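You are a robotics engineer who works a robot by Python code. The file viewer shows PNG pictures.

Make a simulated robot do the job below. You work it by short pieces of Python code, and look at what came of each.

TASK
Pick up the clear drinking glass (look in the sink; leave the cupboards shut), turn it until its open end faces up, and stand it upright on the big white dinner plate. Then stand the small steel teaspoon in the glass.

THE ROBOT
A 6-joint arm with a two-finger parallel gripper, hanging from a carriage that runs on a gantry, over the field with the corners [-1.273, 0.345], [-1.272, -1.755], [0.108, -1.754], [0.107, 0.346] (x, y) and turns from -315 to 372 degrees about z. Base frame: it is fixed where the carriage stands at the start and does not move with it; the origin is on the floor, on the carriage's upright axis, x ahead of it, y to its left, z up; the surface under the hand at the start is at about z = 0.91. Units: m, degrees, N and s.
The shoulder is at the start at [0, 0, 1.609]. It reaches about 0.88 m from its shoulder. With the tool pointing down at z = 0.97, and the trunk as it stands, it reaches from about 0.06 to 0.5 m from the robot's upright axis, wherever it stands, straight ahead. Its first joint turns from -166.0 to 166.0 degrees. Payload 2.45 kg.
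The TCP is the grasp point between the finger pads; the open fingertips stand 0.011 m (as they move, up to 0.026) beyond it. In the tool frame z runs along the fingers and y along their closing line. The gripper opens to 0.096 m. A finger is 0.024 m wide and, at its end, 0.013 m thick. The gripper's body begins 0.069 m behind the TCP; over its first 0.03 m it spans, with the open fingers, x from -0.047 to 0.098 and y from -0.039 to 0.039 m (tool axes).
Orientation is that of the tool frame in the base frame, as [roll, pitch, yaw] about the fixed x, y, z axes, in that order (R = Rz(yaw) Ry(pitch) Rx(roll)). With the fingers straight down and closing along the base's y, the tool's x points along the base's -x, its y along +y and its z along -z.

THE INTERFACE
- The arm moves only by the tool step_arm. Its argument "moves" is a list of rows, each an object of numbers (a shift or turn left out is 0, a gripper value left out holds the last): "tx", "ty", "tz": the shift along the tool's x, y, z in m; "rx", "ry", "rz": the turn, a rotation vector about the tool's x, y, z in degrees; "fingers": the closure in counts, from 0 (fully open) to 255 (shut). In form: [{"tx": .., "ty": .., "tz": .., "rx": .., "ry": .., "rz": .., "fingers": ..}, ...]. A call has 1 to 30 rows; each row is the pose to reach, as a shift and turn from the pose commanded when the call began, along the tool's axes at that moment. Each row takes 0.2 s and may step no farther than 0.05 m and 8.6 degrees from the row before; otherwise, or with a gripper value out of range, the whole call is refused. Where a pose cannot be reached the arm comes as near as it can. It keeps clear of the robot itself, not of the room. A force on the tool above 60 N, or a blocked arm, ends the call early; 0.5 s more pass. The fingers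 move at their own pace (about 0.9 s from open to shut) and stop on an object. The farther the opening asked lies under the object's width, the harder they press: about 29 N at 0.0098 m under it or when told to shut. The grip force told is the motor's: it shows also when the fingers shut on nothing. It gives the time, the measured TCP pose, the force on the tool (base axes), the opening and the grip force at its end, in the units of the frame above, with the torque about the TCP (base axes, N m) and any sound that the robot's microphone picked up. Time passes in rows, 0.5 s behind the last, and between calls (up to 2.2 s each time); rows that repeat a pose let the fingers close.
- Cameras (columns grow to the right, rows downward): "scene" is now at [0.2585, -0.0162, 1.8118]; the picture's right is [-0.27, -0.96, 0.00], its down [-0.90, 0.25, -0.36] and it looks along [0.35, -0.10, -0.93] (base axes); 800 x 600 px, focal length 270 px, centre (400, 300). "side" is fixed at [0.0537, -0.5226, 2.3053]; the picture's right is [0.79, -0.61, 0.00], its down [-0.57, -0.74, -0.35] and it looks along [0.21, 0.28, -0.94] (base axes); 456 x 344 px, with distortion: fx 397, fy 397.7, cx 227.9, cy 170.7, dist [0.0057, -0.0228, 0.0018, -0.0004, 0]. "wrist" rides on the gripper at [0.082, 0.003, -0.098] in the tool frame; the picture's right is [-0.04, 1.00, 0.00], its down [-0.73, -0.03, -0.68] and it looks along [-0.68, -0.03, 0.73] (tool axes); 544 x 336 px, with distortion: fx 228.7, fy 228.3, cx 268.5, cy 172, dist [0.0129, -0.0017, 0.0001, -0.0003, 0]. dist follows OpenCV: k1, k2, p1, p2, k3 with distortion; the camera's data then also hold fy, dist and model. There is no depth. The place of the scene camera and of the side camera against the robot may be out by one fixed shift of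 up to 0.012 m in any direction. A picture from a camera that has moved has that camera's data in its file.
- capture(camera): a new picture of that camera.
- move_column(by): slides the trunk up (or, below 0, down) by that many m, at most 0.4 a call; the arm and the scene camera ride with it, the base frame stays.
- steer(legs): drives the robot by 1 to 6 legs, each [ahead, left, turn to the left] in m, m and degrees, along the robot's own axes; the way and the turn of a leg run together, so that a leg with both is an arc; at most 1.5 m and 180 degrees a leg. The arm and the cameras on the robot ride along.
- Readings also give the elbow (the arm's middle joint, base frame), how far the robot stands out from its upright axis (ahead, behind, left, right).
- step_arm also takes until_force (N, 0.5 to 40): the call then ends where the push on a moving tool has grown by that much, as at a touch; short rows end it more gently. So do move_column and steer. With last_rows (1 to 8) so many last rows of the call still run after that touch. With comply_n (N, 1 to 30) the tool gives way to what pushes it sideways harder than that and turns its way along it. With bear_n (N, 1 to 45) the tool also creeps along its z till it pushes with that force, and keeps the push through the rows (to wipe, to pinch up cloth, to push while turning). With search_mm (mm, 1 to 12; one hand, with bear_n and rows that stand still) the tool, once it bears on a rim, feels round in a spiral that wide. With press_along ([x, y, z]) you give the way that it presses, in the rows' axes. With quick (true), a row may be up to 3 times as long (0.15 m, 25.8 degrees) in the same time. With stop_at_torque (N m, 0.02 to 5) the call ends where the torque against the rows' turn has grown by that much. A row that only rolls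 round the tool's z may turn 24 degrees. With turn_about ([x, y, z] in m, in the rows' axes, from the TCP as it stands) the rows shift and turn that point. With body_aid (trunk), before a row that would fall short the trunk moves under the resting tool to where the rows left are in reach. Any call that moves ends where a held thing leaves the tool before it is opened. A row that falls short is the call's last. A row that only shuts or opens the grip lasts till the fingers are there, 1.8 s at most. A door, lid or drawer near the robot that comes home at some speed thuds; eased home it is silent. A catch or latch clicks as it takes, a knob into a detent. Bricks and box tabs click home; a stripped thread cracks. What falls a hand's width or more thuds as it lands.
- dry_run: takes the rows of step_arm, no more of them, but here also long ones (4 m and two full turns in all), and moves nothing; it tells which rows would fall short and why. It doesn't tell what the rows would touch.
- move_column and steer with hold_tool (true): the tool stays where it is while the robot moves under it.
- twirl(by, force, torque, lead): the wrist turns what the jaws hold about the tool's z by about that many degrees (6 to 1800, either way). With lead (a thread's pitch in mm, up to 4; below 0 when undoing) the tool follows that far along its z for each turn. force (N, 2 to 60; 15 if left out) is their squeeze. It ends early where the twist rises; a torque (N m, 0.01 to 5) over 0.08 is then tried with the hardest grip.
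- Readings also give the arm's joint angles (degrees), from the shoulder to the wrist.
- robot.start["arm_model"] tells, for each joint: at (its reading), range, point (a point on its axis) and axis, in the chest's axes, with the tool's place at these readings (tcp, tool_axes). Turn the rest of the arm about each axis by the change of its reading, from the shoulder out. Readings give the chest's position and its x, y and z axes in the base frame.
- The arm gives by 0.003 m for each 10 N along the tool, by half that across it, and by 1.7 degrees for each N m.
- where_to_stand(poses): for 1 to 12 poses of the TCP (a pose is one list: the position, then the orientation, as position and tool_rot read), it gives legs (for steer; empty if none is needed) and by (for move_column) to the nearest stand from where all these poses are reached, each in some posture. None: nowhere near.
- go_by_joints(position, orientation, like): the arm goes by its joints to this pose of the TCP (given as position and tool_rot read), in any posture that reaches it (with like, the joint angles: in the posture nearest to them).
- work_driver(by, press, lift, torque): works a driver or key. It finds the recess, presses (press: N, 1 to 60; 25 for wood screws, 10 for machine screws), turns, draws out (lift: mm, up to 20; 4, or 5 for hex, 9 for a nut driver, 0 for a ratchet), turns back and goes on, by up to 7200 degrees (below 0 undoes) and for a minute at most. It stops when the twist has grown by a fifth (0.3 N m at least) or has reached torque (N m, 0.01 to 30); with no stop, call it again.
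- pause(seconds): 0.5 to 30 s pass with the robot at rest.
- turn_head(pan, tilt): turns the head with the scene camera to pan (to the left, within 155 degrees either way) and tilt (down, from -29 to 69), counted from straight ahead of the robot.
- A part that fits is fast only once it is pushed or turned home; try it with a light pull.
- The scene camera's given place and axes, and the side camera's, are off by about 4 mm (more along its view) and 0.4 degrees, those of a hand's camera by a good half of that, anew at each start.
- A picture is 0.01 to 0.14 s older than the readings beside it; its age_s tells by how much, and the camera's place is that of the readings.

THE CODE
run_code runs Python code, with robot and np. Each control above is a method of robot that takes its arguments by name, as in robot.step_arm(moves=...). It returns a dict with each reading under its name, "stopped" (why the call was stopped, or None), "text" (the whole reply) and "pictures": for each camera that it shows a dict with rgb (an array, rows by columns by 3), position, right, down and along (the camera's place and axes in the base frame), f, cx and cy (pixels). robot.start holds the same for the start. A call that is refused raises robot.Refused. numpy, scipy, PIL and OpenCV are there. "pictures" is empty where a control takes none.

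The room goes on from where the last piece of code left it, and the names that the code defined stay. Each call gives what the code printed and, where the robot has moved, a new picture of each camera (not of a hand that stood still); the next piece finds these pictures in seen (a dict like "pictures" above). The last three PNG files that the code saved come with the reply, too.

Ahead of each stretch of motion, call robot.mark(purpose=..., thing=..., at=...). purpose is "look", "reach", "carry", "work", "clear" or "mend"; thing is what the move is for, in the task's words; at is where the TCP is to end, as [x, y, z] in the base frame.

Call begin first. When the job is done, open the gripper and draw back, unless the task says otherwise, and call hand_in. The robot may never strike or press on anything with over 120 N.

Request:
begin()

```text
The code runs in /workdir/runs/start0.
time: 0.0
position: [0.4826, -0.2171, 1.219]
tool_rot: [180.0, 0.1, 180.0]
wrist_force: [-0.3, 0.0, 0.5]
ft_torque: [-0.01, -0.01, -0.01]
gripper_width: 0.0961
gripper_force: 0.0
joint angles: [24.2, 35.9, 0.0, 79.3, 0.0, -115.2, -24.2]
elbow: [0.214, -0.0975, 1.3457]
trunk travel left (down, up): [-0.563, 0.039]
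robot x, y, heading: [-0.0037, -0.0015, -0.0]
stands out: [0.532, 0.095, 0.106, 0.286]
chest position: [-0.0003, 0.0005, 1.6086]
chest axes: [[1.0, 0.0, 0.0], [0.0, 1.0, 0.0], [0.0, 0.0, 1.0]]
head pan, tilt: [-15.5, 68.8]
at 0 s; pictures: scene, wrist, side
```

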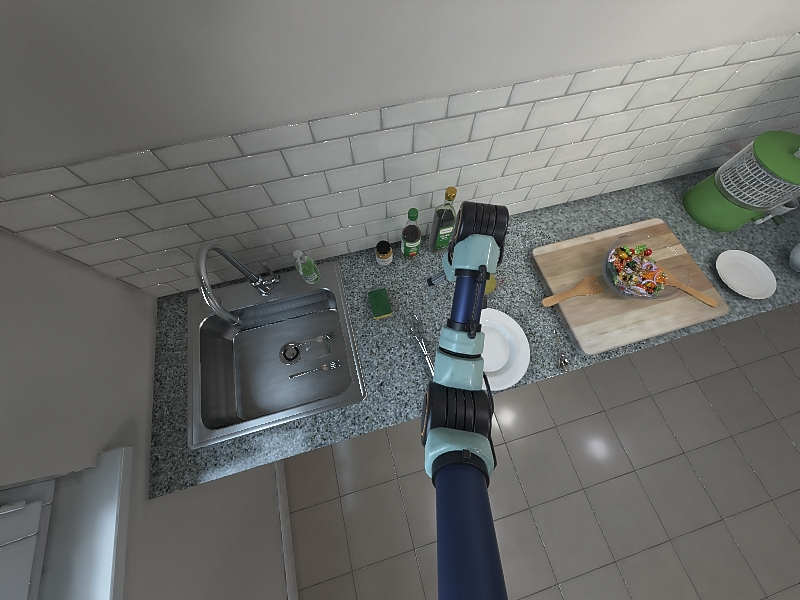

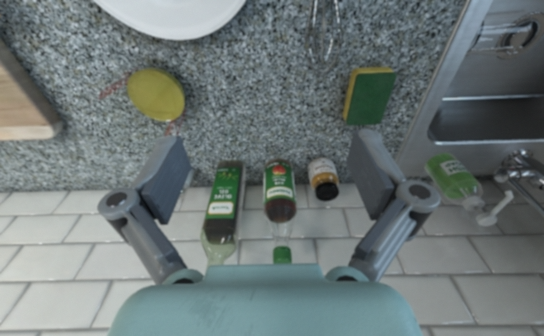

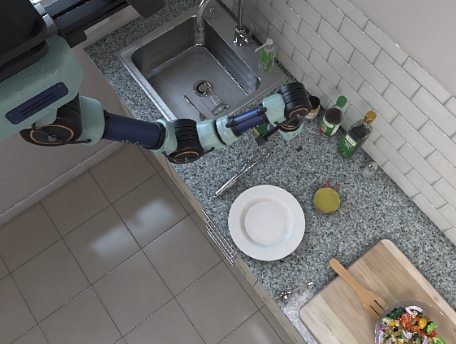

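```python
from PIL import Image
import cv2, json
st=robot.start
print({k:v for k,v in st.items() if k not in('pictures',)})
P=st['pictures']
for k,v in P.items(): print(k,{a:b for a,b in v.items() if a!='rgb'})
def crop(p,box,s,name):
    im=Image.fromarray(p['rgb']).crop(box); im=im.resize((int(im.width*s),int(im.height*s)),Image.BICUBIC); im.save(name)
crop(P['scene'],(180,230,400,460),5,'a.png')
crop(P['side'],(110,0,300,150),6,'b.png')
crop(P['scene'],(380,230,640,420),4,'c.png')
```

```text
{'stopped': None, 'text': 'time: 0.0\nposition: [0.4826, -0.2171, 1.219]\ntool_rot: [180.0, 0.1, 180.0]\nwrist_force: [-0.3, 0.0, 0.5]\nft_torque: [-0.01, -0.01, -0.01]\ngripper_width: 0.0961\ngripper_force: 0.0\njoint angles: [24.2, 35.9, 0.0, 79.3, 0.0, -115.2, -24.2]\nelbow: [0.214, -0.0975, 1.3457]\ntrunk travel left (down, up): [-0.563, 0.039]\nrobot x, y, heading: [-0.0037, -0.0015, -0.0]\nstands out: [0.532, 0.095, 0.106, 0.286]\nchest position: [-0.0003, 0.0005, 1.6086]\nchest axes: [[1.0, 0.0, 0.0], [0.0, 1.0, 0.0], [0.0, 0.0, 1.0]]\nhead pan, tilt: [-15.5, 68.8]', 'time': 0.0, 'position': [0.4826, -0.2171, 1.219], 'tool_rot': [180.0, 0.1, 180.0], 'wrist_force': [-0.3, 0.0, 0.5], 'ft_torque': [-0.01, -0.01, -0.01], 'gripper_width': 0.0961, 'gripper_force': 0.0, 'joint angles': [24.2, 35.9, 0.0, 79.3, 0.0, -115.2, -24.2], 'elbow': [0.214, -0.0975, 1.3457], 'trunk travel left (down, up)': [-0.563, 0.039], 'robot x, y, heading': [-0.0037, -0.0015, -0.0], 'stands out': [0.532, 0.095, 0.106, 0.286], 'chest position': [-0.0003, 0.0005, 1.6086], 'chest axes': [[1.0, 0.0, 0.0], [0.0, 1.0, 0.0], [0.0, 0.0, 1.0]], 'head pan, tilt': [-15.5, 68.8], 'arm_model': {'at': [24.23, 35.92, 0.0, 79.34, 0.0, -115.16, -24.23], 'range': [[-164.0, 164.0], [-66.0, 124.0], [0.0, 0.0], [2.0, 147.0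], [-164.0, 164.0], [-115.0, 55.0], [-172.0, 172.0]], 'point': [[0.0, 0.0, 0.1009], [0.0, 0.0, 0.0], [0.0568, -0.0256, -0.086], [0.2163, -0.0973, -0.2653], [0.3107, -0.1398, -0.2568], [0.4812, -0.2165, -0.1686], [0.4813, -0.2166, -0.2386]], 'axis': [[0.0, 0.0, -1.0], [-0.4103, -0.9119, 0.0], [0.0, 0.0, 0.0], [-0.4103, -0.9119, 0.0], [0.8248, -0.3711, 0.4267], [-0.4104, -0.9119, 0.0], [0.0014, -0.0007, -1.0]], 'slides': [False, False, False, False, False, False, False], 'tcp': [0.4815, -0.2167, -0.3902], 'tool_axes': [[-1.0, 0.0, -0.0014], [0.0, 1.0, -0.0007], [0.0014, -0.0007, -1.0]]}}
scene {'position': array([ 0.2585, -0.0162,  1.8118]), 'right': array([-0.2667, -0.9638,  0.    ]), 'down': array([-0.8983,  0.2486, -0.3624]), 'along': array([ 0.3492, -0.0966, -0.932 ]), 'f': 270.2, 'cx': 400.0, 'cy': 300.0, 'age_s': 0.044}
wrist {'position': array([ 0.3971, -0.214 ,  1.3166]), 'right': array([3.950e-02, 9.992e-01, 4.000e-04]), 'down': array([ 0.7338, -0.0293,  0.6787]), 'along': array([ 0.6782, -0.0265, -0.7344]), 'f': 228.7, 'cx': 268.5, 'cy': 172.0, 'fy': 228.3, 'dist': array([ 0.0129, -0.0017,  0.0001, -0.0003,  0.    ]), 'model': 'radial', 'age_s': 0.022}
side {'position': array([ 0.0537, -0.5226,  2.3053]), 'right': array([ 0.7938, -0.6082,  0.    ]), 'down': array([-0.5691, -0.7427, -0.3528]), 'along': array([ 0.2146,  0.28  , -0.9357]), 'f': 397.0, 'cx': 227.9, 'cy': 170.7, 'fy': 397.7, 'dist': array([ 0.0057, -0.0228,  0.0018, -0.0004,  0.    ]), 'model': 'radial', 'age_s': 0.038}
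at 0 s; pictures: a.png, b.png, c.png
```

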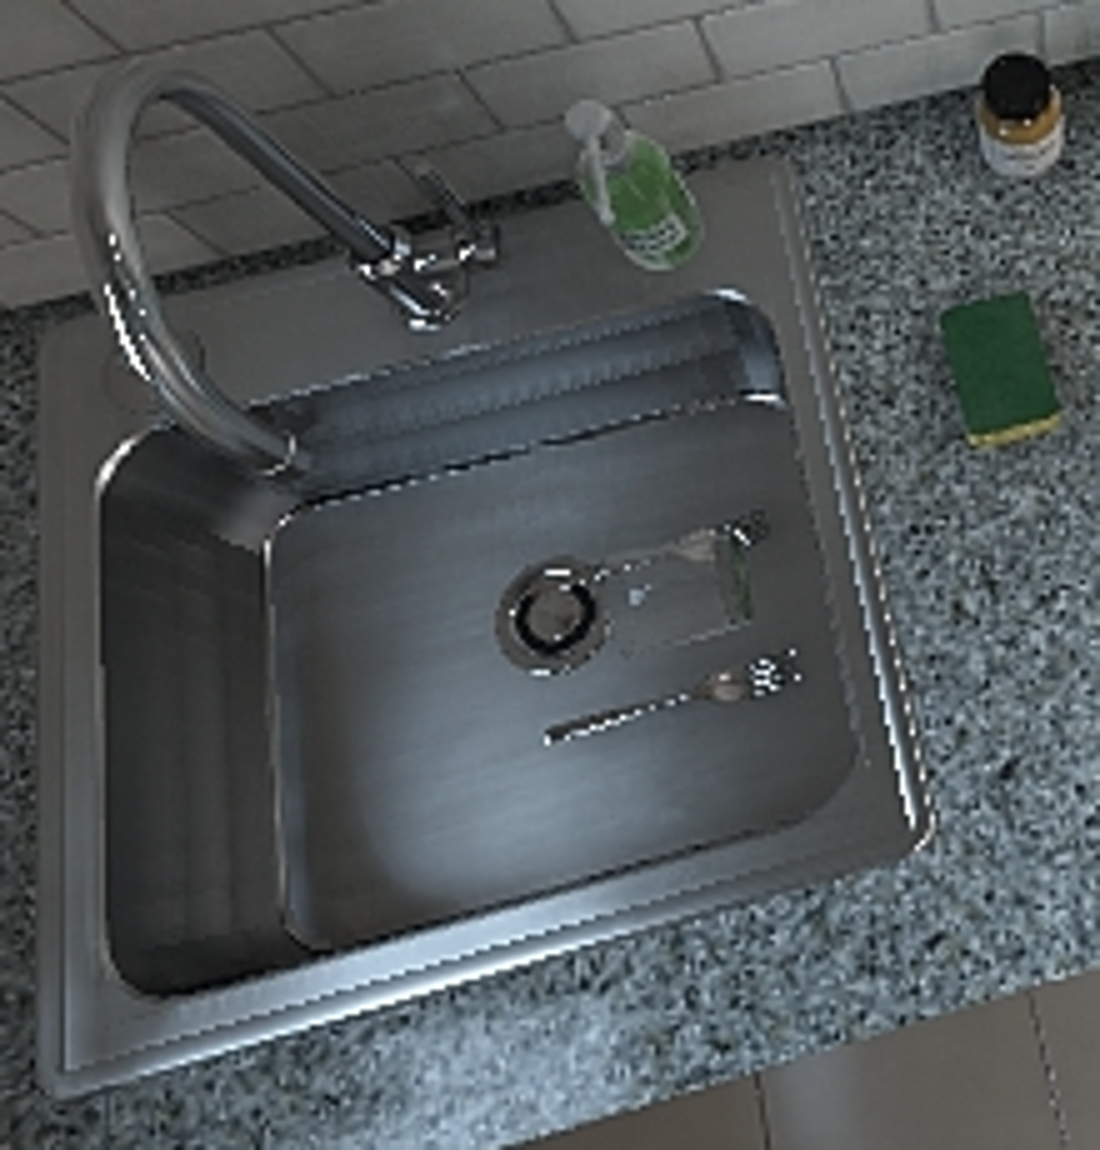

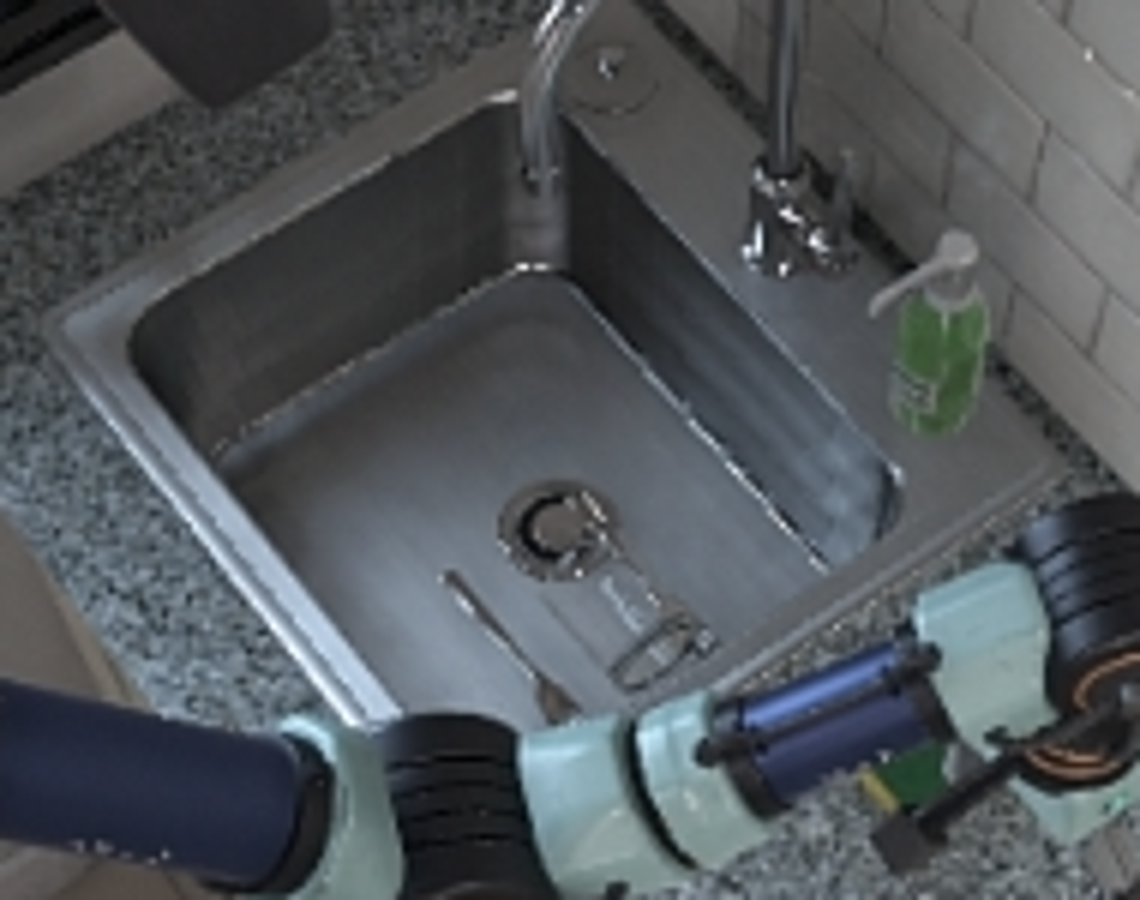

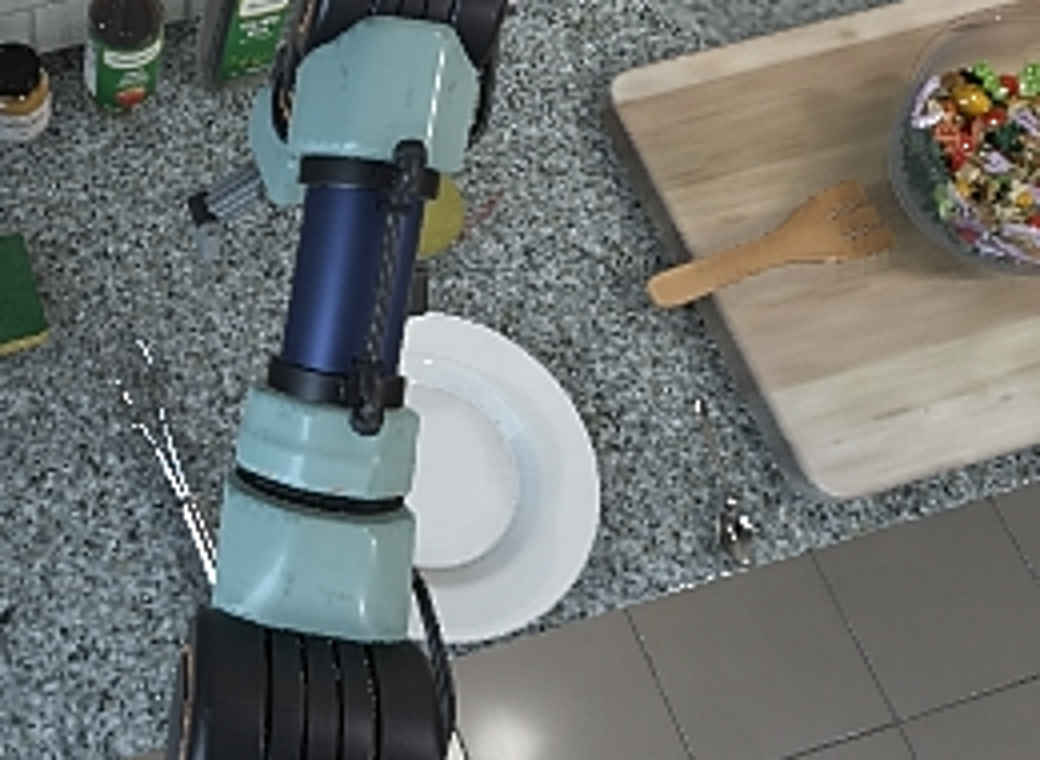

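```python
from scipy.spatial.transform import Rotation as Ro
def ray(p,u,v):
    if 'dist' in p:
        K=np.array([[p['f'],0,p['cx']],[0,p.get('fy',p['f']),p['cy']],[0,0,1]])
        x,y=cv2.undistortPoints(np.array([[[u,v]]],float),K,np.array(p['dist'],float))[0,0]
    else: x,y=(u-p['cx'])/p['f'],(v-p['cy'])/p['f']
    d=np.array(p['along'])+x*np.array(p['right'])+y*np.array(p['down'])
    return np.array(p['position'],float),d/np.linalg.norm(d)
def onz(p,u,v,z):
    o,d=ray(p,u,v); return o+d*(z-o[2])/d[2]
def proj(p,X):
    X=np.atleast_2d(X)-np.array(p['position']); 
    x=X@np.array(p['right'])/(X@np.array(p['along'])); y=X@np.array(p['down'])/(X@np.array(p['along']))
    if 'dist' in p:
        k1,k2,p1,p2,k3=p['dist']; r2=x*x+y*y; s=1+k1*r2+k2*r2*r2+k3*r2**3
        x,y=x*s+2*p1*x*y+p2*(r2+2*x*x), y*s+p1*(r2+2*y*y)+2*p2*x*y
    return np.c_[p['f']*x+p['cx'],p.get('fy',p['f'])*y+p['cy']]
def tri(*obs):
    A=np.zeros((3,3));b=np.zeros(3);L=[]
    for p,u,v in obs:
        o,d=ray(p,u,v);M=np.eye(3)-np.outer(d,d);A+=M;b+=M@o;L.append((o,M))
    X=np.linalg.solve(A,b); return X.round(4),[round(float(np.linalg.norm(M@(X-o))),4) for o,M in L]
def avg(cam,n=8):
    ps=[robot.capture(camera=cam)['pictures'][cam] for i in range(n)]
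    p=dict(ps[-1]); p['rgb']=np.clip(np.mean([q['rgb'].astype(float) for q in ps],0),0,255).round().astype(np.uint8); return p
def view(p,box,s,name,gain=1,gamma=1,pts=None,grid=10):
    x0,y0,x1,y1=box
    a=p['rgb'][y0:y1,x0:x1].astype(float)/255
    a=np.clip(a*gain,0,1)**gamma
    a=cv2.resize((a*255).astype(np.uint8),None,fx=s,fy=s,interpolation=cv2.INTER_CUBIC)
    a=np.ascontiguousarray(a)
    if grid:
        for x in range((x0//grid+1)*grid,x1,grid):
            X=int((x-x0+.5)*s); cv2.line(a,(X,0),(X,8),(255,255,0),1); cv2.putText(a,str(x),(X-12,20),0,.38,(255,255,0),1)
        for y in range((y0//grid+1)*grid,y1,grid):
            Y=int((y-y0+.5)*s); cv2.line(a,(0,Y),(8,Y),(255,255,0),1); cv2.putText(a,str(y),(10,Y+4),0,.38,(255,255,0),1)
    if pts is not None:
        for u,v in pts:
            if np.isfinite(u) and abs(u)<5000 and abs(v)<5000: cv2.circle(a,(int((u-x0+.5)*s),int((v-y0+.5)*s)),1,(255,0,0),-1)
    Image.fromarray(a).save(name)
S0=avg('scene');D0=avg('side');W0=avg('wrist')
view(S0,(270,315,360,395),12,'a.png',1.5)
view(D0,(170,65,245,130),14,'b.png',1.5)
view(W0,(444,0,544,80),11,'c.png',1.5)
```

```text
at 0 s; pictures: a.png, b.png, c.png
```

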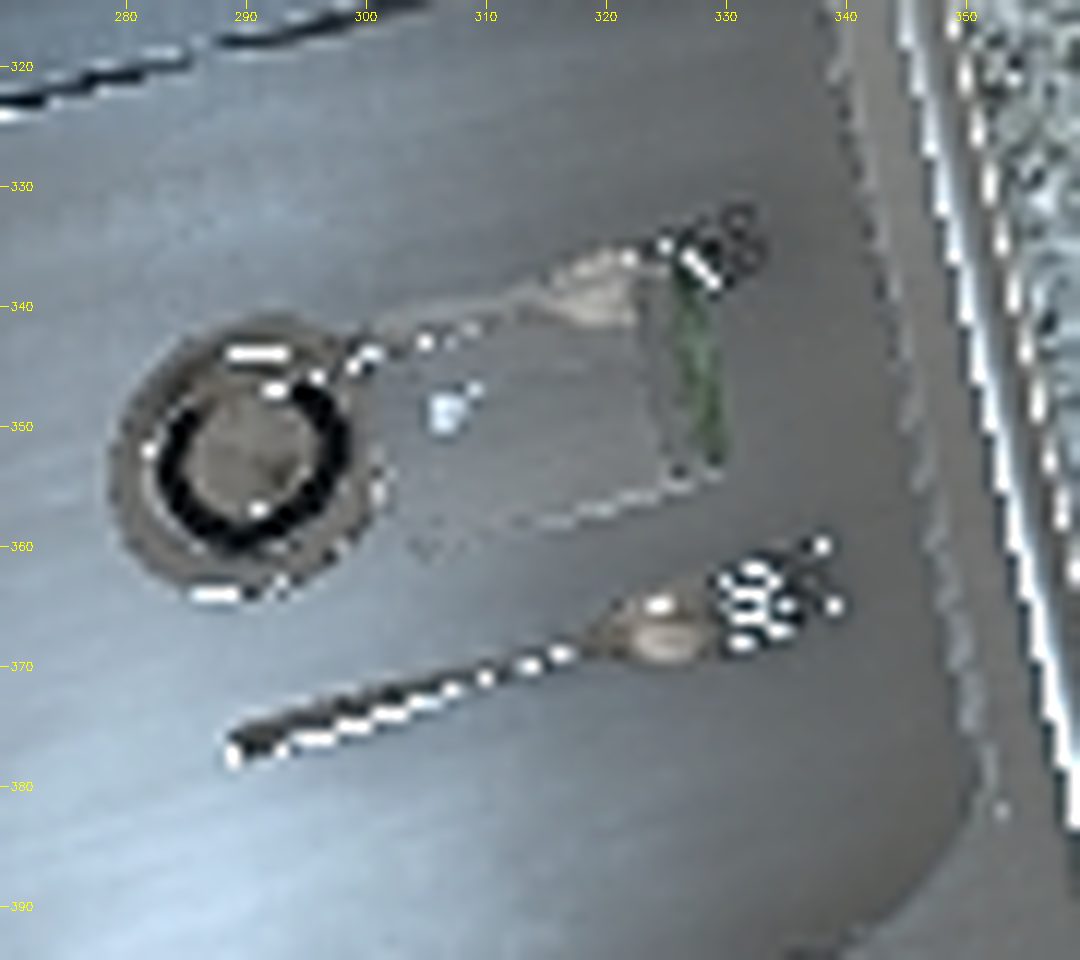

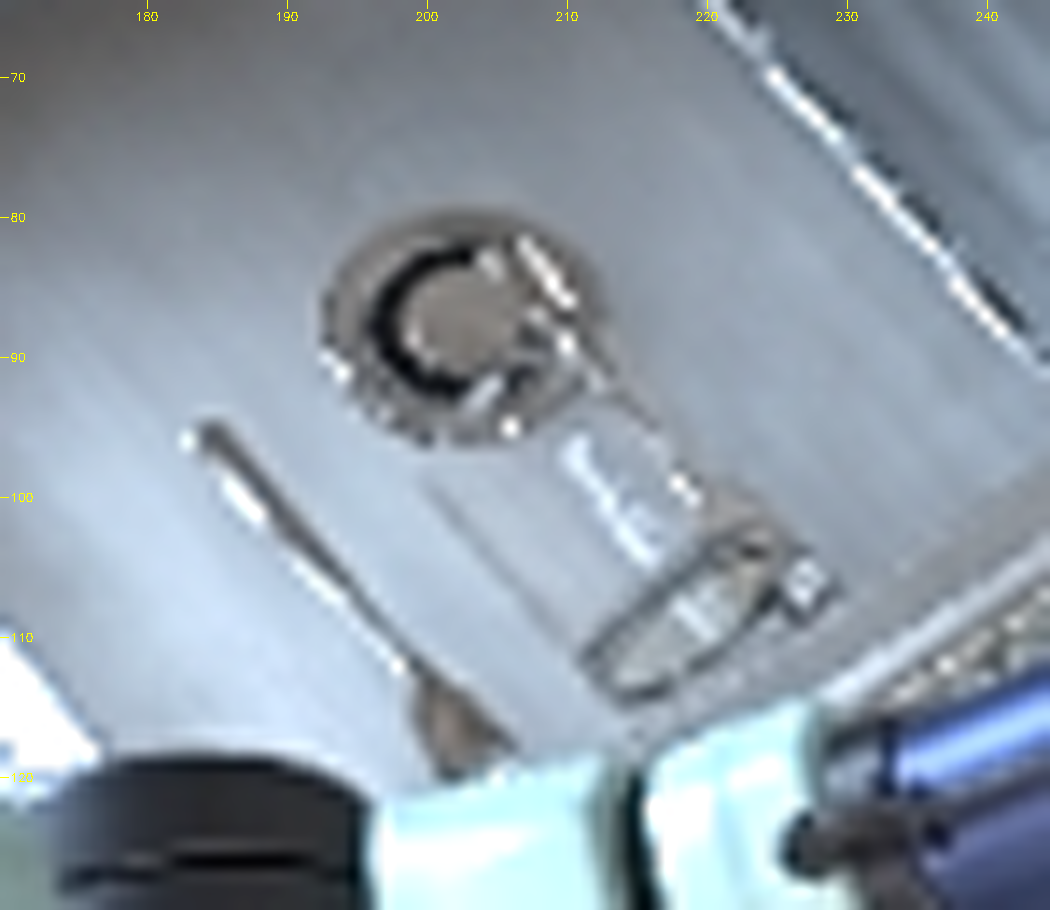

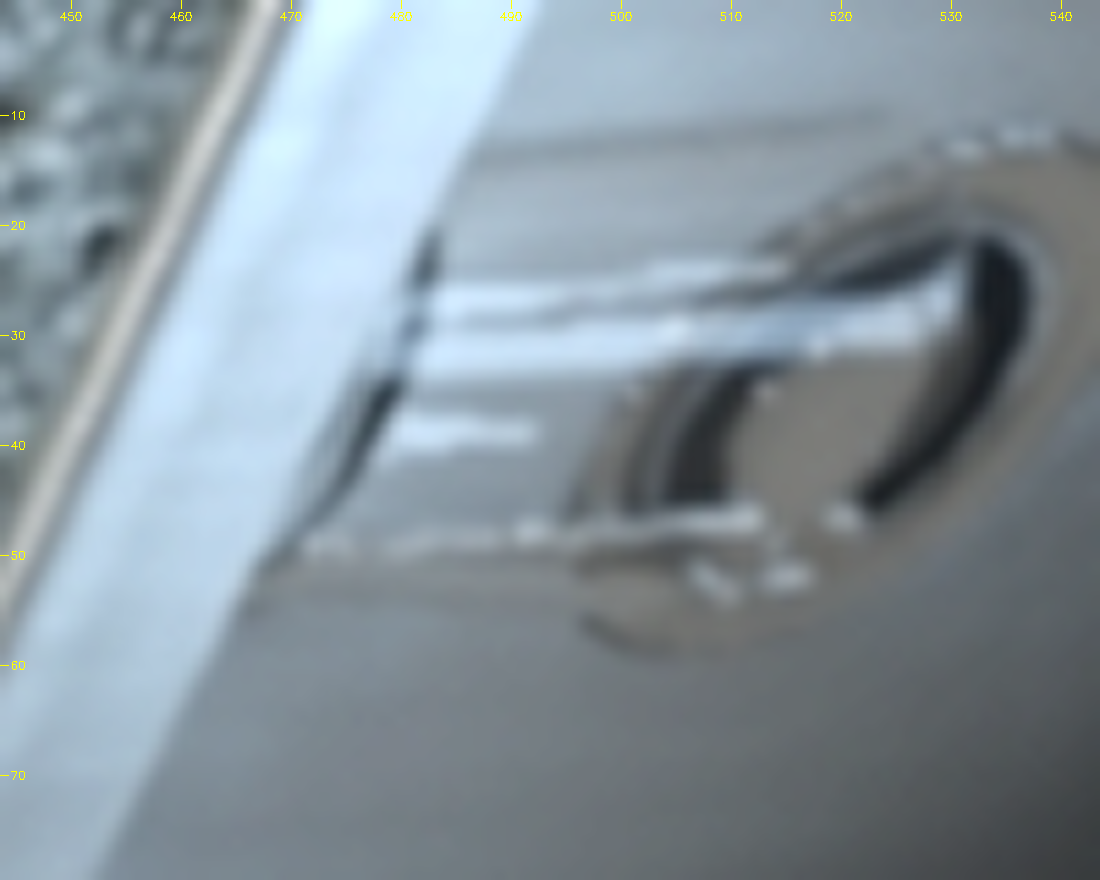

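```python
print('drain',tri((S0,290.3,352.7),(D0,202.7,87.7)), tri((S0,290.3,352.7),(D0,202.7,87.7),(W0,520,37)))
print('fork end',tri((S0,289,376.5),(D0,184,95.3)))
print('glass base c',tri((S0,328,345.5),(D0,218.7,108.7)))
# sink corners
f=lambda x,y:(180+x/5-.5,230+y/5-.5)
g=lambda x,y:(110+x/6-.5,y/6-.5)
print('sink outer back right',tri((S0,*f(790,158)),(D0,*g(1075,460))))
print('sink outer front left',tri((S0,*f(45,1098)),(D0,*g(40,320))))
print('spout',tri((S0,*f(285,455)),(D0,*g(540,185))))
print('tap base',tri((S0,*f(425,300)),(D0,*g(775,255))))
print('soap top',tri((S0,*f(590,120)),(D0,*g(958,245))))
for n,(x,y) in dict(ifl=(120,990),ifr=(895,820),ibr=(760,290),ibl=(100,460),ofr=(932,845),oc=(600,1125),oc2=(1090,972)).items(): print(n,onz(S0,*f(x,y),0.912).round(3))
view(S0,(540,310,600,385),13,'a.png',1.2)
view(D0,(265,255,335,325),14,'b.png',1.2)
view(D0,(200,120,400,290),5,'c.png',1.0)
```

```text
drain (array([0.5811, 0.3692, 0.6837]), [0.005, 0.005]) (array([0.5629, 0.351 , 0.7241]), [0.005, 0.0111, 0.0115])
fork end (array([0.4815, 0.3775, 0.706 ]), [0.0047, 0.0047])
glass base c (array([0.5484, 0.197 , 0.7604]), [0.0051, 0.0051])
sink outer back right (array([0.8318, 0.08  , 0.8887]), [0.0056, 0.0056])
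sink outer front left (array([0.3096, 0.5755, 0.9575]), [0.0081, 0.0081])
spout (array([0.6106, 0.3862, 1.0477]), [0.0002, 0.0002])
tap base (array([0.8173, 0.3914, 0.8178]), [0.0017, 0.0017])
soap top (array([0.796 , 0.1848, 1.0433]), [0.0025, 0.0025])
ifl [0.356 0.572 0.912]
ifr [0.326 0.101 0.912]
ibr [0.709 0.118 0.912]
ibl [0.704 0.582 0.912]
ofr [0.305 0.082 0.912]
oc [0.207 0.303 0.912]
oc2 [0.209 0.005 0.912]
at 0 s; pictures: a.png, b.png, c.png
```

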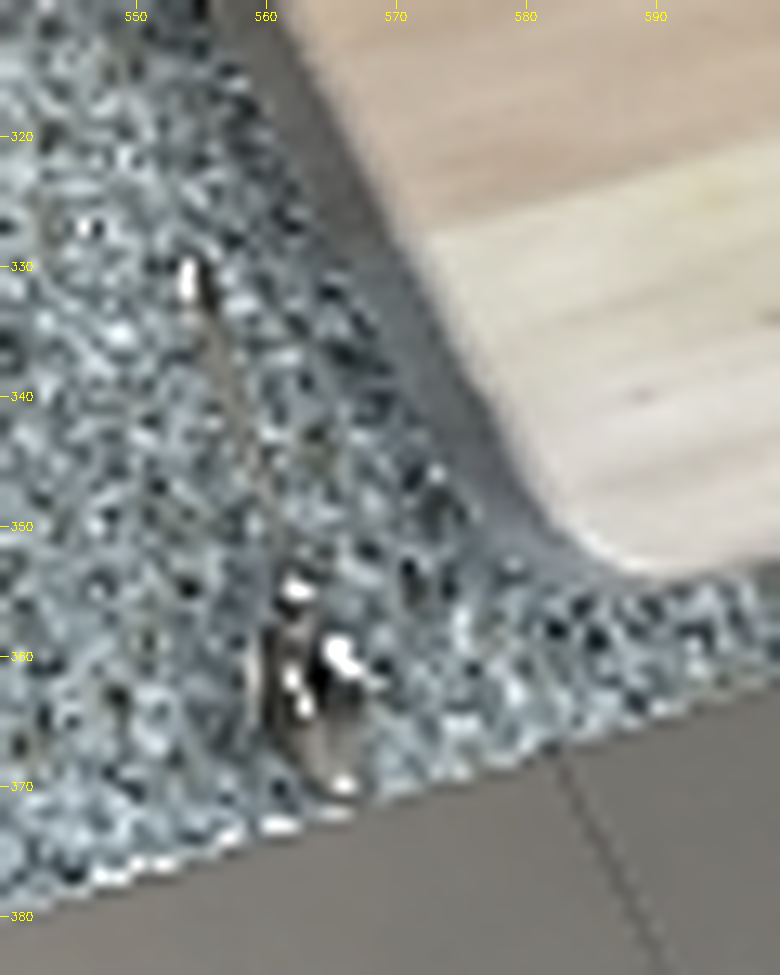

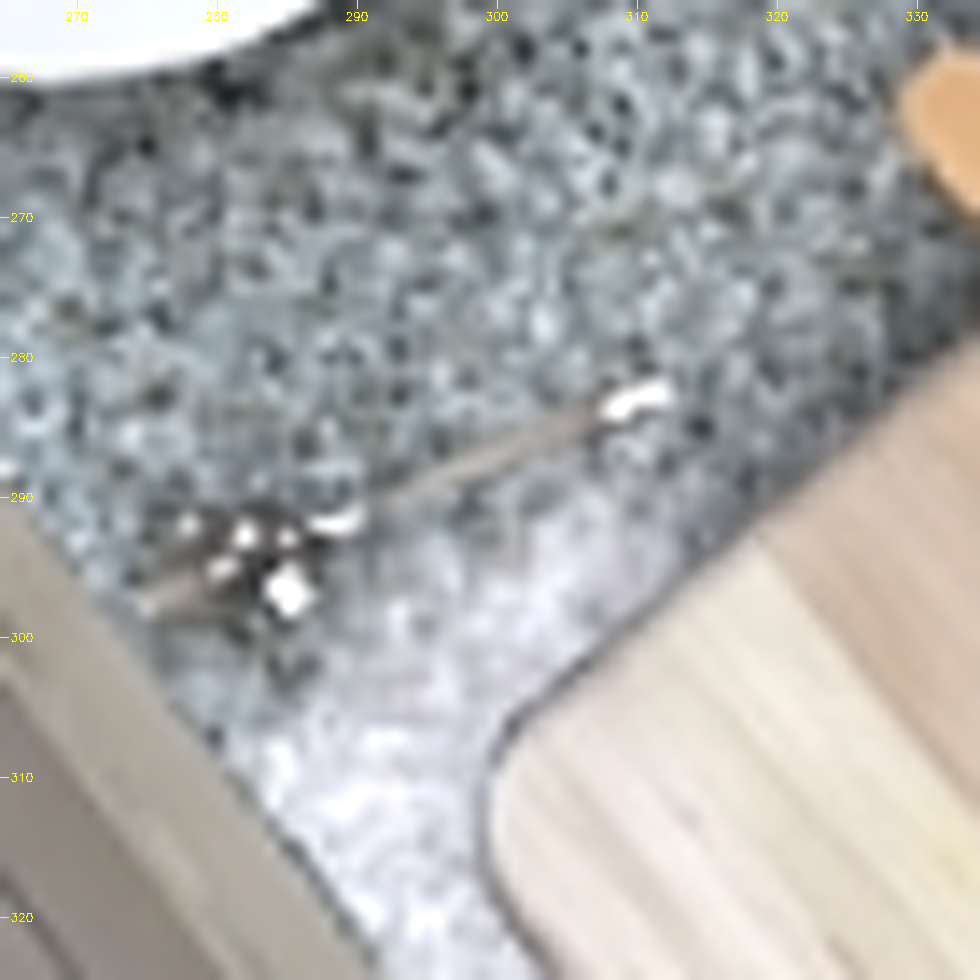

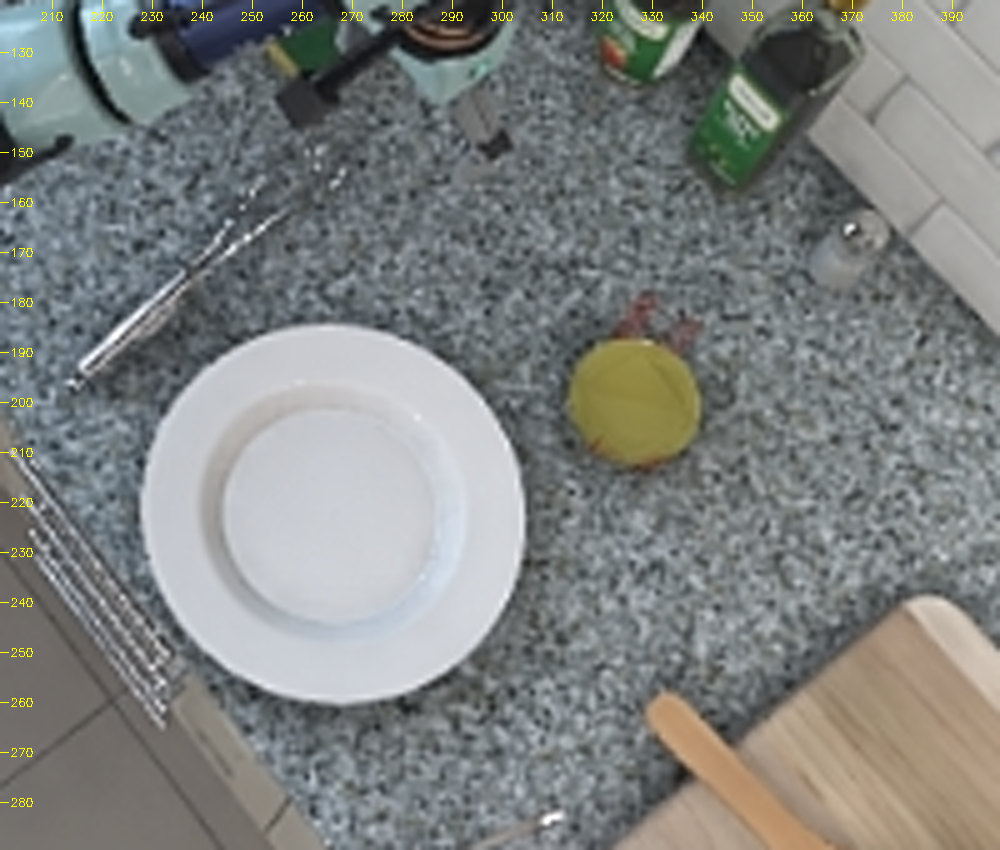

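```python
print('spoon tip',tri((S0,566.2,370.7),(D0,274.7,298.2)), onz(S0,566.2,370.7,.918).round(4),onz(D0,274.7,298.2,.918).round(4))
print('spoon end',tri((S0,554.3,329.3),(D0,312.3,282.3)), onz(S0,554.3,329.3,.915).round(4),onz(D0,312.3,282.3,.915).round(4))
def ortho(p,z,xr,yr,res=0.001):
    xs=np.arange(xr[1],xr[0],-res); ys=np.arange(yr[1],yr[0],-res)
    Y,X=np.meshgrid(ys,xs); Pts=np.c_[X.ravel(),Y.ravel(),np.full(X.size,z)]
    uv=proj(p,Pts).astype(np.float32); bad=((Pts-p['position'])@p['along'])<0.02; uv[bad]=-10
    return cv2.remap(p['rgb'],uv[:,0].reshape(X.shape),uv[:,1].reshape(X.shape),cv2.INTER_CUBIC)
def osave(p,z,xr,yr,name,res=0.001,step=0.05,gain=1):
    a=np.ascontiguousarray(np.clip(ortho(p,z,xr,yr,res)*float(gain),0,255).astype(np.uint8))
    for x in np.arange(np.ceil(xr[0]/step)*step,xr[1],step):
        for y in np.arange(np.ceil(yr[0]/step)*step,yr[1],step):
            cv2.circle(a,(int(round((yr[1]-y)/res)),int(round((xr[1]-x)/res))),1,(255,0,0),-1)
        cv2.putText(a,'%.2f'%x,(0,int((xr[1]-x)/res)+4),0,.4,(255,255,0),1)
    for y in np.arange(np.ceil(yr[0]/step)*step,yr[1],step): cv2.putText(a,'%.2f'%y,(int((yr[1]-y)/res)-16,12),0,.4,(255,255,0),1)
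    Image.fromarray(a).save(name)
osave(S0,.91,(0.15,0.9),(-0.75,0.3),'a.png');osave(D0,.91,(0.15,0.9),(-0.75,0.3),'b.png');osave(W0,.91,(0.15,0.9),(-0.75,0.3),'c.png')
```

```text
spoon tip (array([ 0.2177, -0.5605,  0.9183]), [0.0028, 0.0028]) [ 0.2151 -0.5597  0.918 ] [ 0.2204 -0.5613  0.918 ]
spoon end (array([ 0.3549, -0.5997,  0.8992]), [0.003, 0.003]) [ 0.3504 -0.5887  0.915 ] [ 0.3545 -0.5994  0.915 ]
at 0 s; pictures: a.png, b.png, c.png
```

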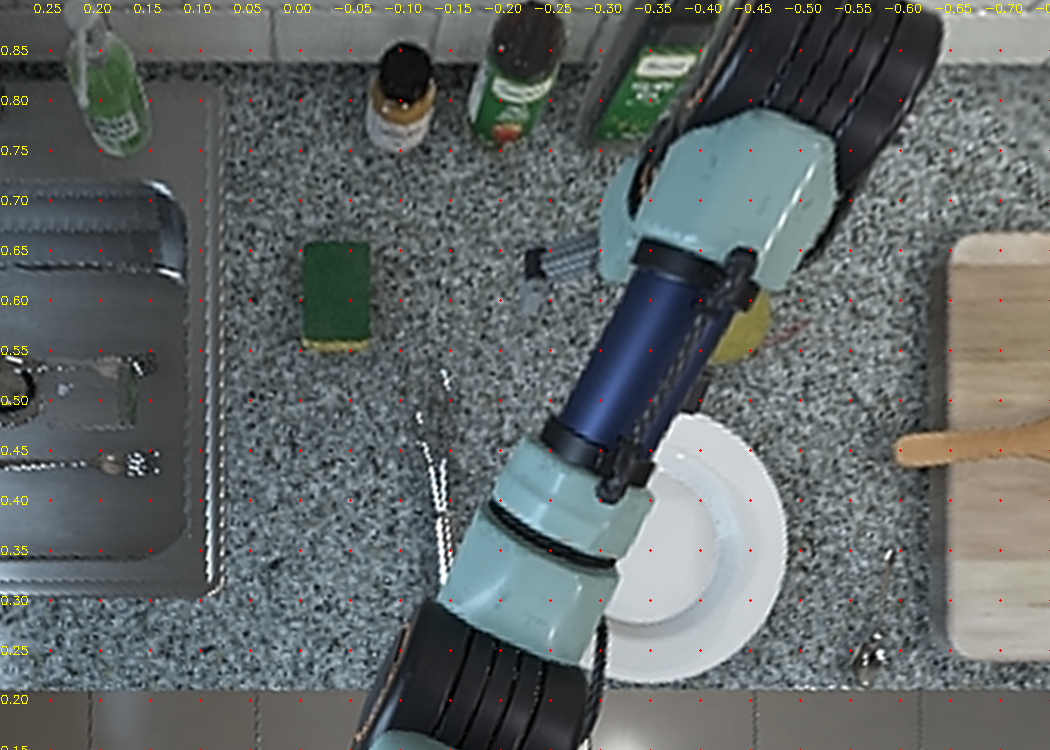

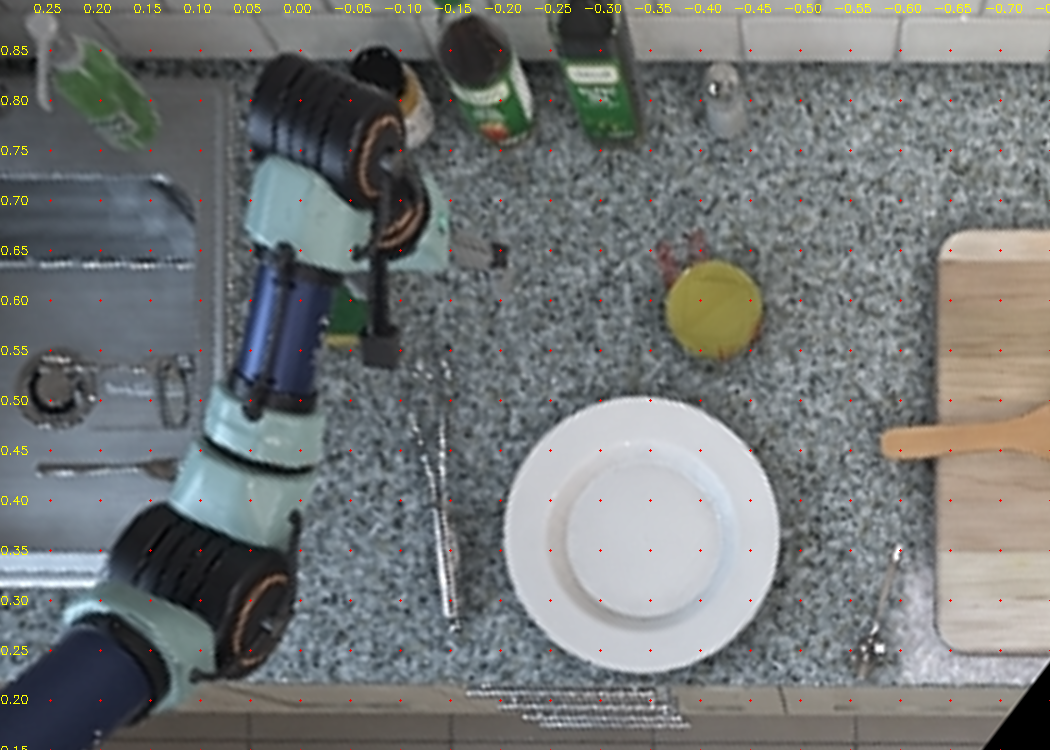

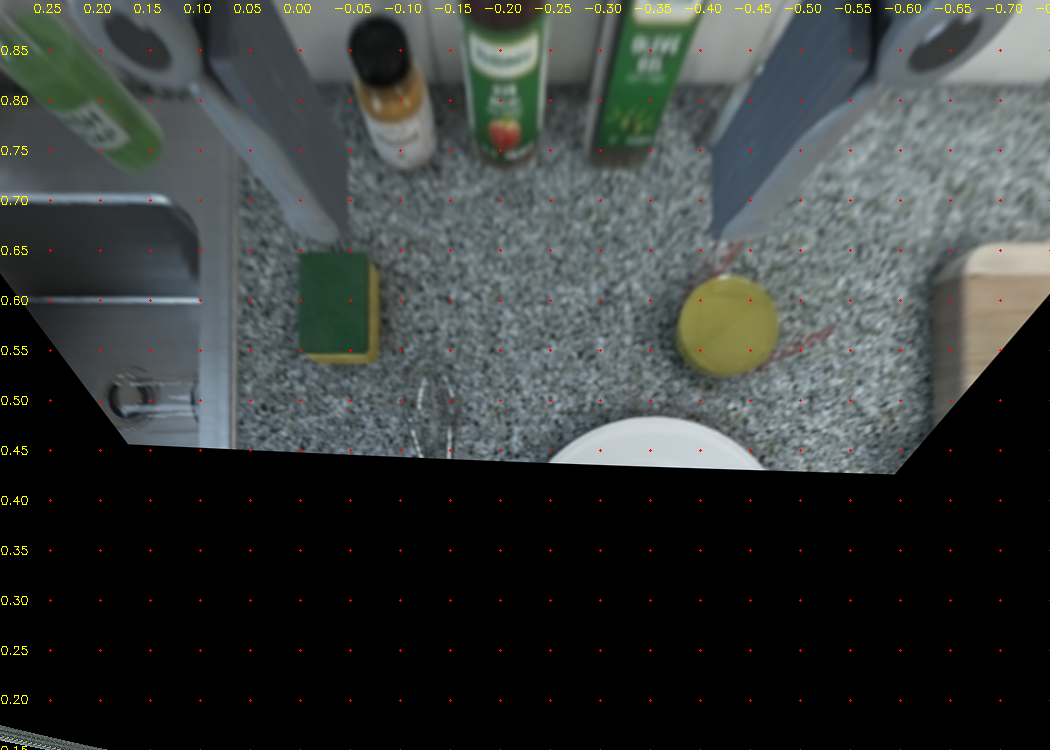

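```python
from scipy.optimize import least_squares
AM=st['arm_model']; JI=[0,1,3,4,5,6]
q0=np.array(AM['at'])[JI]; RNG=np.array(AM['range'])[JI]; PT=np.array(AM['point'])[JI]; AX=np.array(AM['axis'])[JI]; AX/=np.linalg.norm(AX,axis=1)[:,None]
T0=np.array(AM['tcp']); R0=Ro.from_matrix(np.array(AM['tool_axes']).T).as_matrix()
def rot(a,deg):
    return cv2.Rodrigues(np.array(a,float)/np.linalg.norm(a)*np.radians(deg))[0]
def fk(q,full=False):
    R=np.eye(3);t=np.zeros(3);pts=[];axs=[]
    for i in range(6):
        pts.append(R@PT[i]+t);axs.append(R@AX[i])
        Ri=rot(AX[i],q[i]-q0[i]); t=t+R@(PT[i]-Ri@PT[i]); R=R@Ri
    p=R@T0+t
    return (p,R@R0,np.array(pts),np.array(axs)) if full else (p,R@R0)
def ik(p,R,chest,q,it=60):
    q=np.array(q,float); p=np.array(p)-chest
    for k in range(it):
        pp,RR,pts,axs=fk(q,True)
        e=np.r_[p-pp,0.3*Ro.from_matrix(R@RR.T).as_rotvec()]
        if np.linalg.norm(e)<1e-5:break
        J=np.r_[np.cross(axs,pp-pts).T,0.3*axs.T]
        dq=np.degrees(np.linalg.solve(J.T@J+1e-5*np.eye(6),J.T@e)); m=np.abs(dq).max()
        q=np.clip(q+dq*min(1,20/m),RNG[:,0]-.3,RNG[:,1]+.3)
    return q,np.linalg.norm(e)
def allik(p,R,chest,n=30):
    rs=np.random.RandomState(0);S=[]
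    for i in range(n):
        q,e=ik(p,R,chest,rs.uniform(RNG[:,0],RNG[:,1]))
        if e<1e-4 and not any(np.abs(q-s).max()<1 for s in S):S.append(q)
    return [s.round(0) for s in S]
def Rzx(z,x):
    z=np.array(z,float);z/=np.linalg.norm(z);x=np.array(x,float);x-=z*(x@z);x/=np.linalg.norm(x);return np.c_[x,np.cross(z,x),z]
np.set_printoptions(suppress=True,linewidth=150)
a=np.radians(25)
for sg in (1,-1):
    Rg=Rzx([0,-np.sin(a),-np.cos(a)],[0,sg,0])
    for ch in ([.1,.3,1.38],[.1,.15,1.35],[.1,0.05,1.30]):
        print('grasp',sg,ch,allik([.54,.25,.76],Rg,np.array(ch)))
    for yaw in (0,-30,-60,-90,-135,-180):
        Rp=rot([0,0,1],yaw)@rot([1,0,0],90)@Rg
        for ch in ([-.1,-.3,1.45],[-.2,-.35,1.45],[.1,.1,1.45]):
            print('  place',sg,yaw,ch,allik([.35,-.35,.985],Rp,np.array(ch),15))
view(W0,(80,110,460,336),3,'a.png',1.3,grid=20)
```

```text
grasp 1 [0.1, 0.3, 1.38] [array([ -6.,  19.,  59., -25., -82., 100.])]
grasp 1 [0.1, 0.15, 1.35] [array([-24.,  26.,  55., -23., -91., 115.])]
grasp 1 [0.1, 0.05, 1.3] [array([-34.,  34.,  50., -21., -98., 123.])]
  place 1 0 [-0.1, -0.3, 1.45] [array([  29.,   33.,   46.,   58., -111.,   66.])]
  place 1 0 [-0.2, -0.35, 1.45] []
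  place 1 0 [0.1, 0.1, 1.45] []
  place 1 -30 [-0.1, -0.3, 1.45] [array([ 33.,  12.,  78.,  65., -93.,  89.])]
  place 1 -30 [-0.2, -0.35, 1.45] [array([ 21.,  25.,  59.,  66., -80.,  89.])]
  place 1 -30 [0.1, 0.1, 1.45] []
  place 1 -60 [-0.1, -0.3, 1.45] [array([ 29.,  -4.,  98.,  60., -64., 108.])]
  place 1 -60 [-0.2, -0.35, 1.45] [array([ 15.,   8.,  84.,  55., -51., 115.]), array([  15.,    8.,   84., -125.,   51.,  -65.])]
  place 1 -60 [0.1, 0.1, 1.45] []
  place 1 -90 [-0.1, -0.3, 1.45] [array([ 11., -14., 107.,  21., -30., 157.]), array([  11.,  -14.,  107., -159.,   30.,  -23.])]
  place 1 -90 [-0.2, -0.35, 1.45] []
  place 1 -90 [0.1, 0.1, 1.45] [array([ 84.,  19.,  69.,  65., -83.,  91.])]
  place 1 -135 [-0.1, -0.3, 1.45] [array([ -17.,   -3.,   97.,  -61.,  -66., -107.])]
  place 1 -135 [-0.2, -0.35, 1.45] [array([ -19.,   15.,   74.,  -63.,  -66., -101.])]
  place 1 -135 [0.1, 0.1, 1.45] [array([ 71.,  -3.,  96.,  40., -38., 136.]), array([  71.,   -3.,   96., -140.,   38.,  -44.])]
  place 1 -180 [-0.1, -0.3, 1.45] [array([ -19.,   24.,   62.,  -63., -105.,  -78.])]
  place 1 -180 [-0.2, -0.35, 1.45] []
  place 1 -180 [0.1, 0.1, 1.45] [array([ 45.,   2.,  92., 126.,  52.,  64.]), array([  45.,    2.,   92.,  -54.,  -52., -116.])]
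grasp -1 [0.1, 0.3, 1.38] [array([ -6.,  19.,  59., -25., -82., -80.])]
grasp -1 [0.1, 0.15, 1.35] [array([-24.,  26.,  55., -23., -91., -65.])]
grasp -1 [0.1, 0.05, 1.3] [array([-34.,  34.,  50., -21., -98., -57.])]
  place -1 0 [-0.1, -0.3, 1.45] [array([  29.,   33.,   46.,   58., -111., -114.])]
  place -1 0 [-0.2, -0.35, 1.45] []
  place -1 0 [0.1, 0.1, 1.45] []
  place -1 -30 [-0.1, -0.3, 1.45] [array([ 33.,  12.,  78.,  65., -93., -91.])]
  place -1 -30 [-0.2, -0.35, 1.45] [array([ 21.,  25.,  59.,  66., -80., -91.])]
  place -1 -30 [0.1, 0.1, 1.45] []
  place -1 -60 [-0.1, -0.3, 1.45] [array([ 29.,  -4.,  98.,  60., -64., -72.])]
  place -1 -60 [-0.2, -0.35, 1.45] [array([ 15.,   8.,  84.,  55., -51., -65.]), array([  15.,    8.,   84., -125.,   51.,  115.])]
  place -1 -60 [0.1, 0.1, 1.45] []
  place -1 -90 [-0.1, -0.3, 1.45] [array([ 11., -14., 107.,  21., -30., -23.]), array([  11.,  -14.,  107., -159.,   30.,  157.])]
  place -1 -90 [-0.2, -0.35, 1.45] [array([  0.,   1.,  92.,   0., -28.,  -0.])]
  place -1 -90 [0.1, 0.1, 1.45] [array([ 84.,  19.,  69.,  65., -83., -89.])]
  place -1 -135 [-0.1, -0.3, 1.45] [array([-17.,  -3.,  97., -61., -66.,  73.])]
  place -1 -135 [-0.2, -0.35, 1.45] [array([-19.,  15.,  74., -63., -66.,  79.])]
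  place -1 -135 [0.1, 0.1, 1.45] [array([ 71.,  -3.,  96.,  40., -38., -44.]), array([  71.,   -3.,   96., -140.,   38.,  136.])]
  place -1 -180 [-0.1, -0.3, 1.45] [array([ -19.,   24.,   62.,  -63., -105.,  102.])]
  place -1 -180 [-0.2, -0.35, 1.45] []
  place -1 -180 [0.1, 0.1, 1.45] [array([ 45.,   2.,  92., -54., -52.,  64.]), array([  45.,    2.,   92.,  126.,   52., -116.])]
at 0 s; pictures: a.png
```

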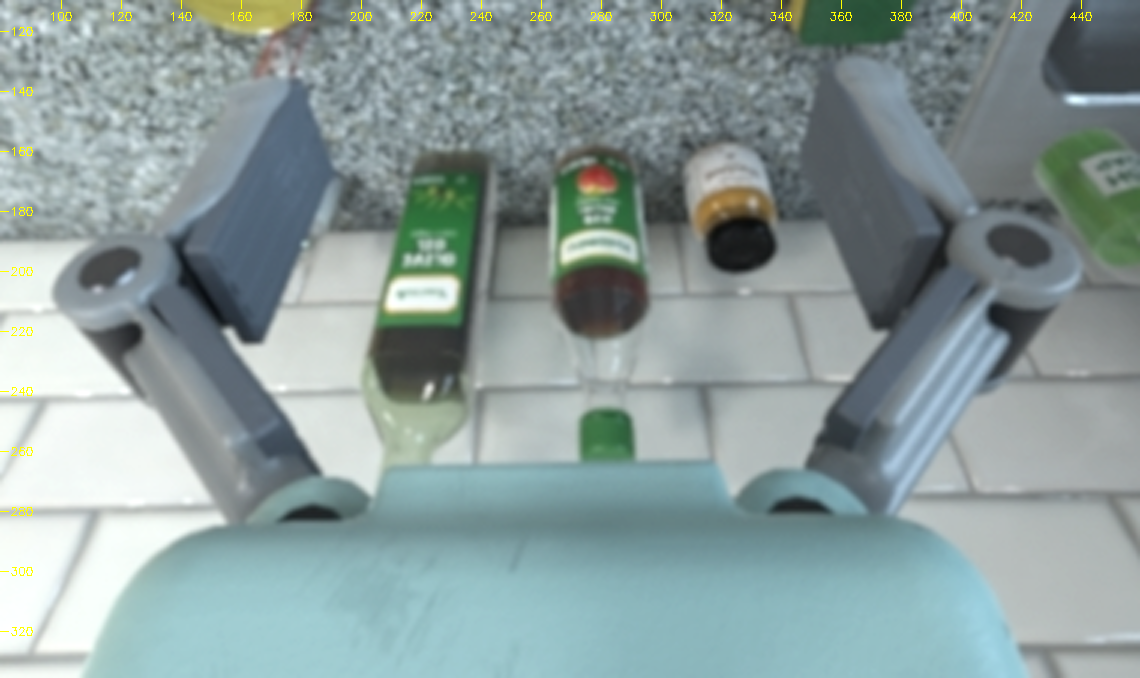

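```python
robot.mark(purpose="reach",thing="clear drinking glass",at=[0.545,0.25,0.76])
r=robot.steer(legs=[[0.10,0.17,0]]);print(r['text'])
S1=avg('scene');D1=avg('side');W1=avg('wrist');r1=r
```

```text
time: 1.8
position: [0.5822, -0.0417, 1.2184]
tool_rot: [-179.9, 0.1, -179.9]
wrist_force: [0.5, -0.7, 0.0]
ft_torque: [-0.01, -0.01, 0.04]
gripper_width: 0.0961
gripper_force: 0.1
joint angles: [24.2, 35.9, 0.0, 79.3, 0.0, -115.2, -24.2]
elbow: [0.3148, 0.0763, 1.3438]
trunk travel left (down, up): [-0.563, 0.039]
robot x, y, heading: [0.0999, 0.1709, 0.0]
stands out: [0.532, 0.095, 0.106, 0.286]
chest position: [0.1001, 0.1735, 1.6081]
chest axes: [[1.0, 0.0023, 0.0], [-0.0023, 1.0, 0.0], [0.0, 0.0, 1.0]]
head pan, tilt: [-15.5, 68.8]
at 2 s; pictures: scene, wrist, side
```

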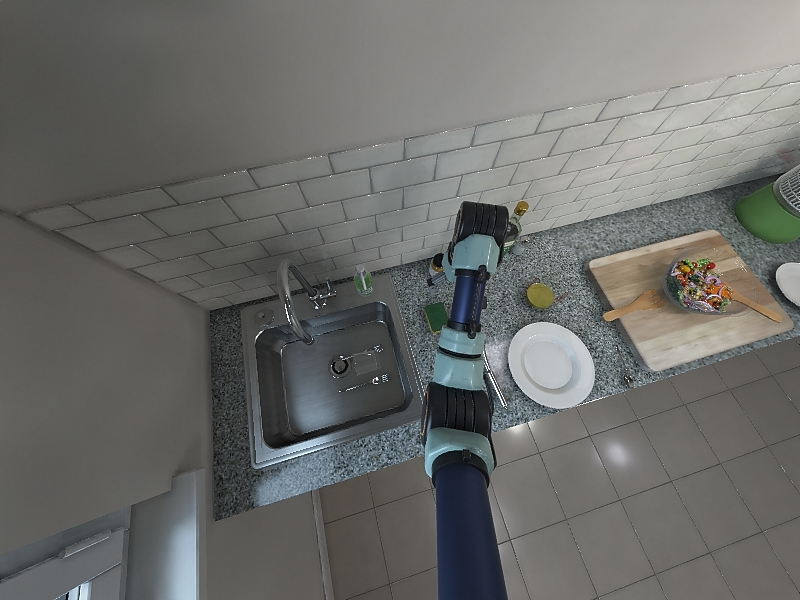

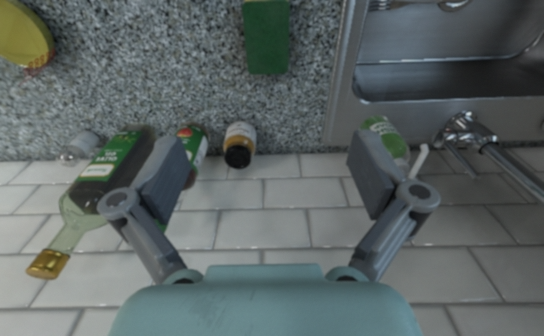

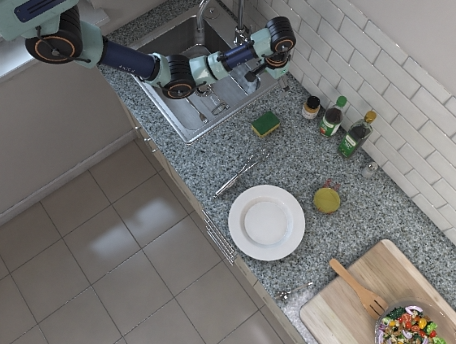

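```python
view(S1,(320,325,410,405),12,'a.png',1.5)
view(S1,(260,245,360,355),9,'b.png',1.5)
view(S0,(185,230,295,340),9,'c.png',1.5)
print({k:v for k,v in S1.items() if k!='rgb'})
```

```text
{'position': array([0.3584, 0.1581, 1.8118]), 'right': array([-0.2645, -0.9644,  0.    ]), 'down': array([-0.8988,  0.2465, -0.3623]), 'along': array([ 0.3494, -0.0959, -0.932 ]), 'f': 270.2, 'cx': 400.0, 'cy': 300.0, 'age_s': 0.03}
at 2 s; pictures: a.png, b.png, c.png
```

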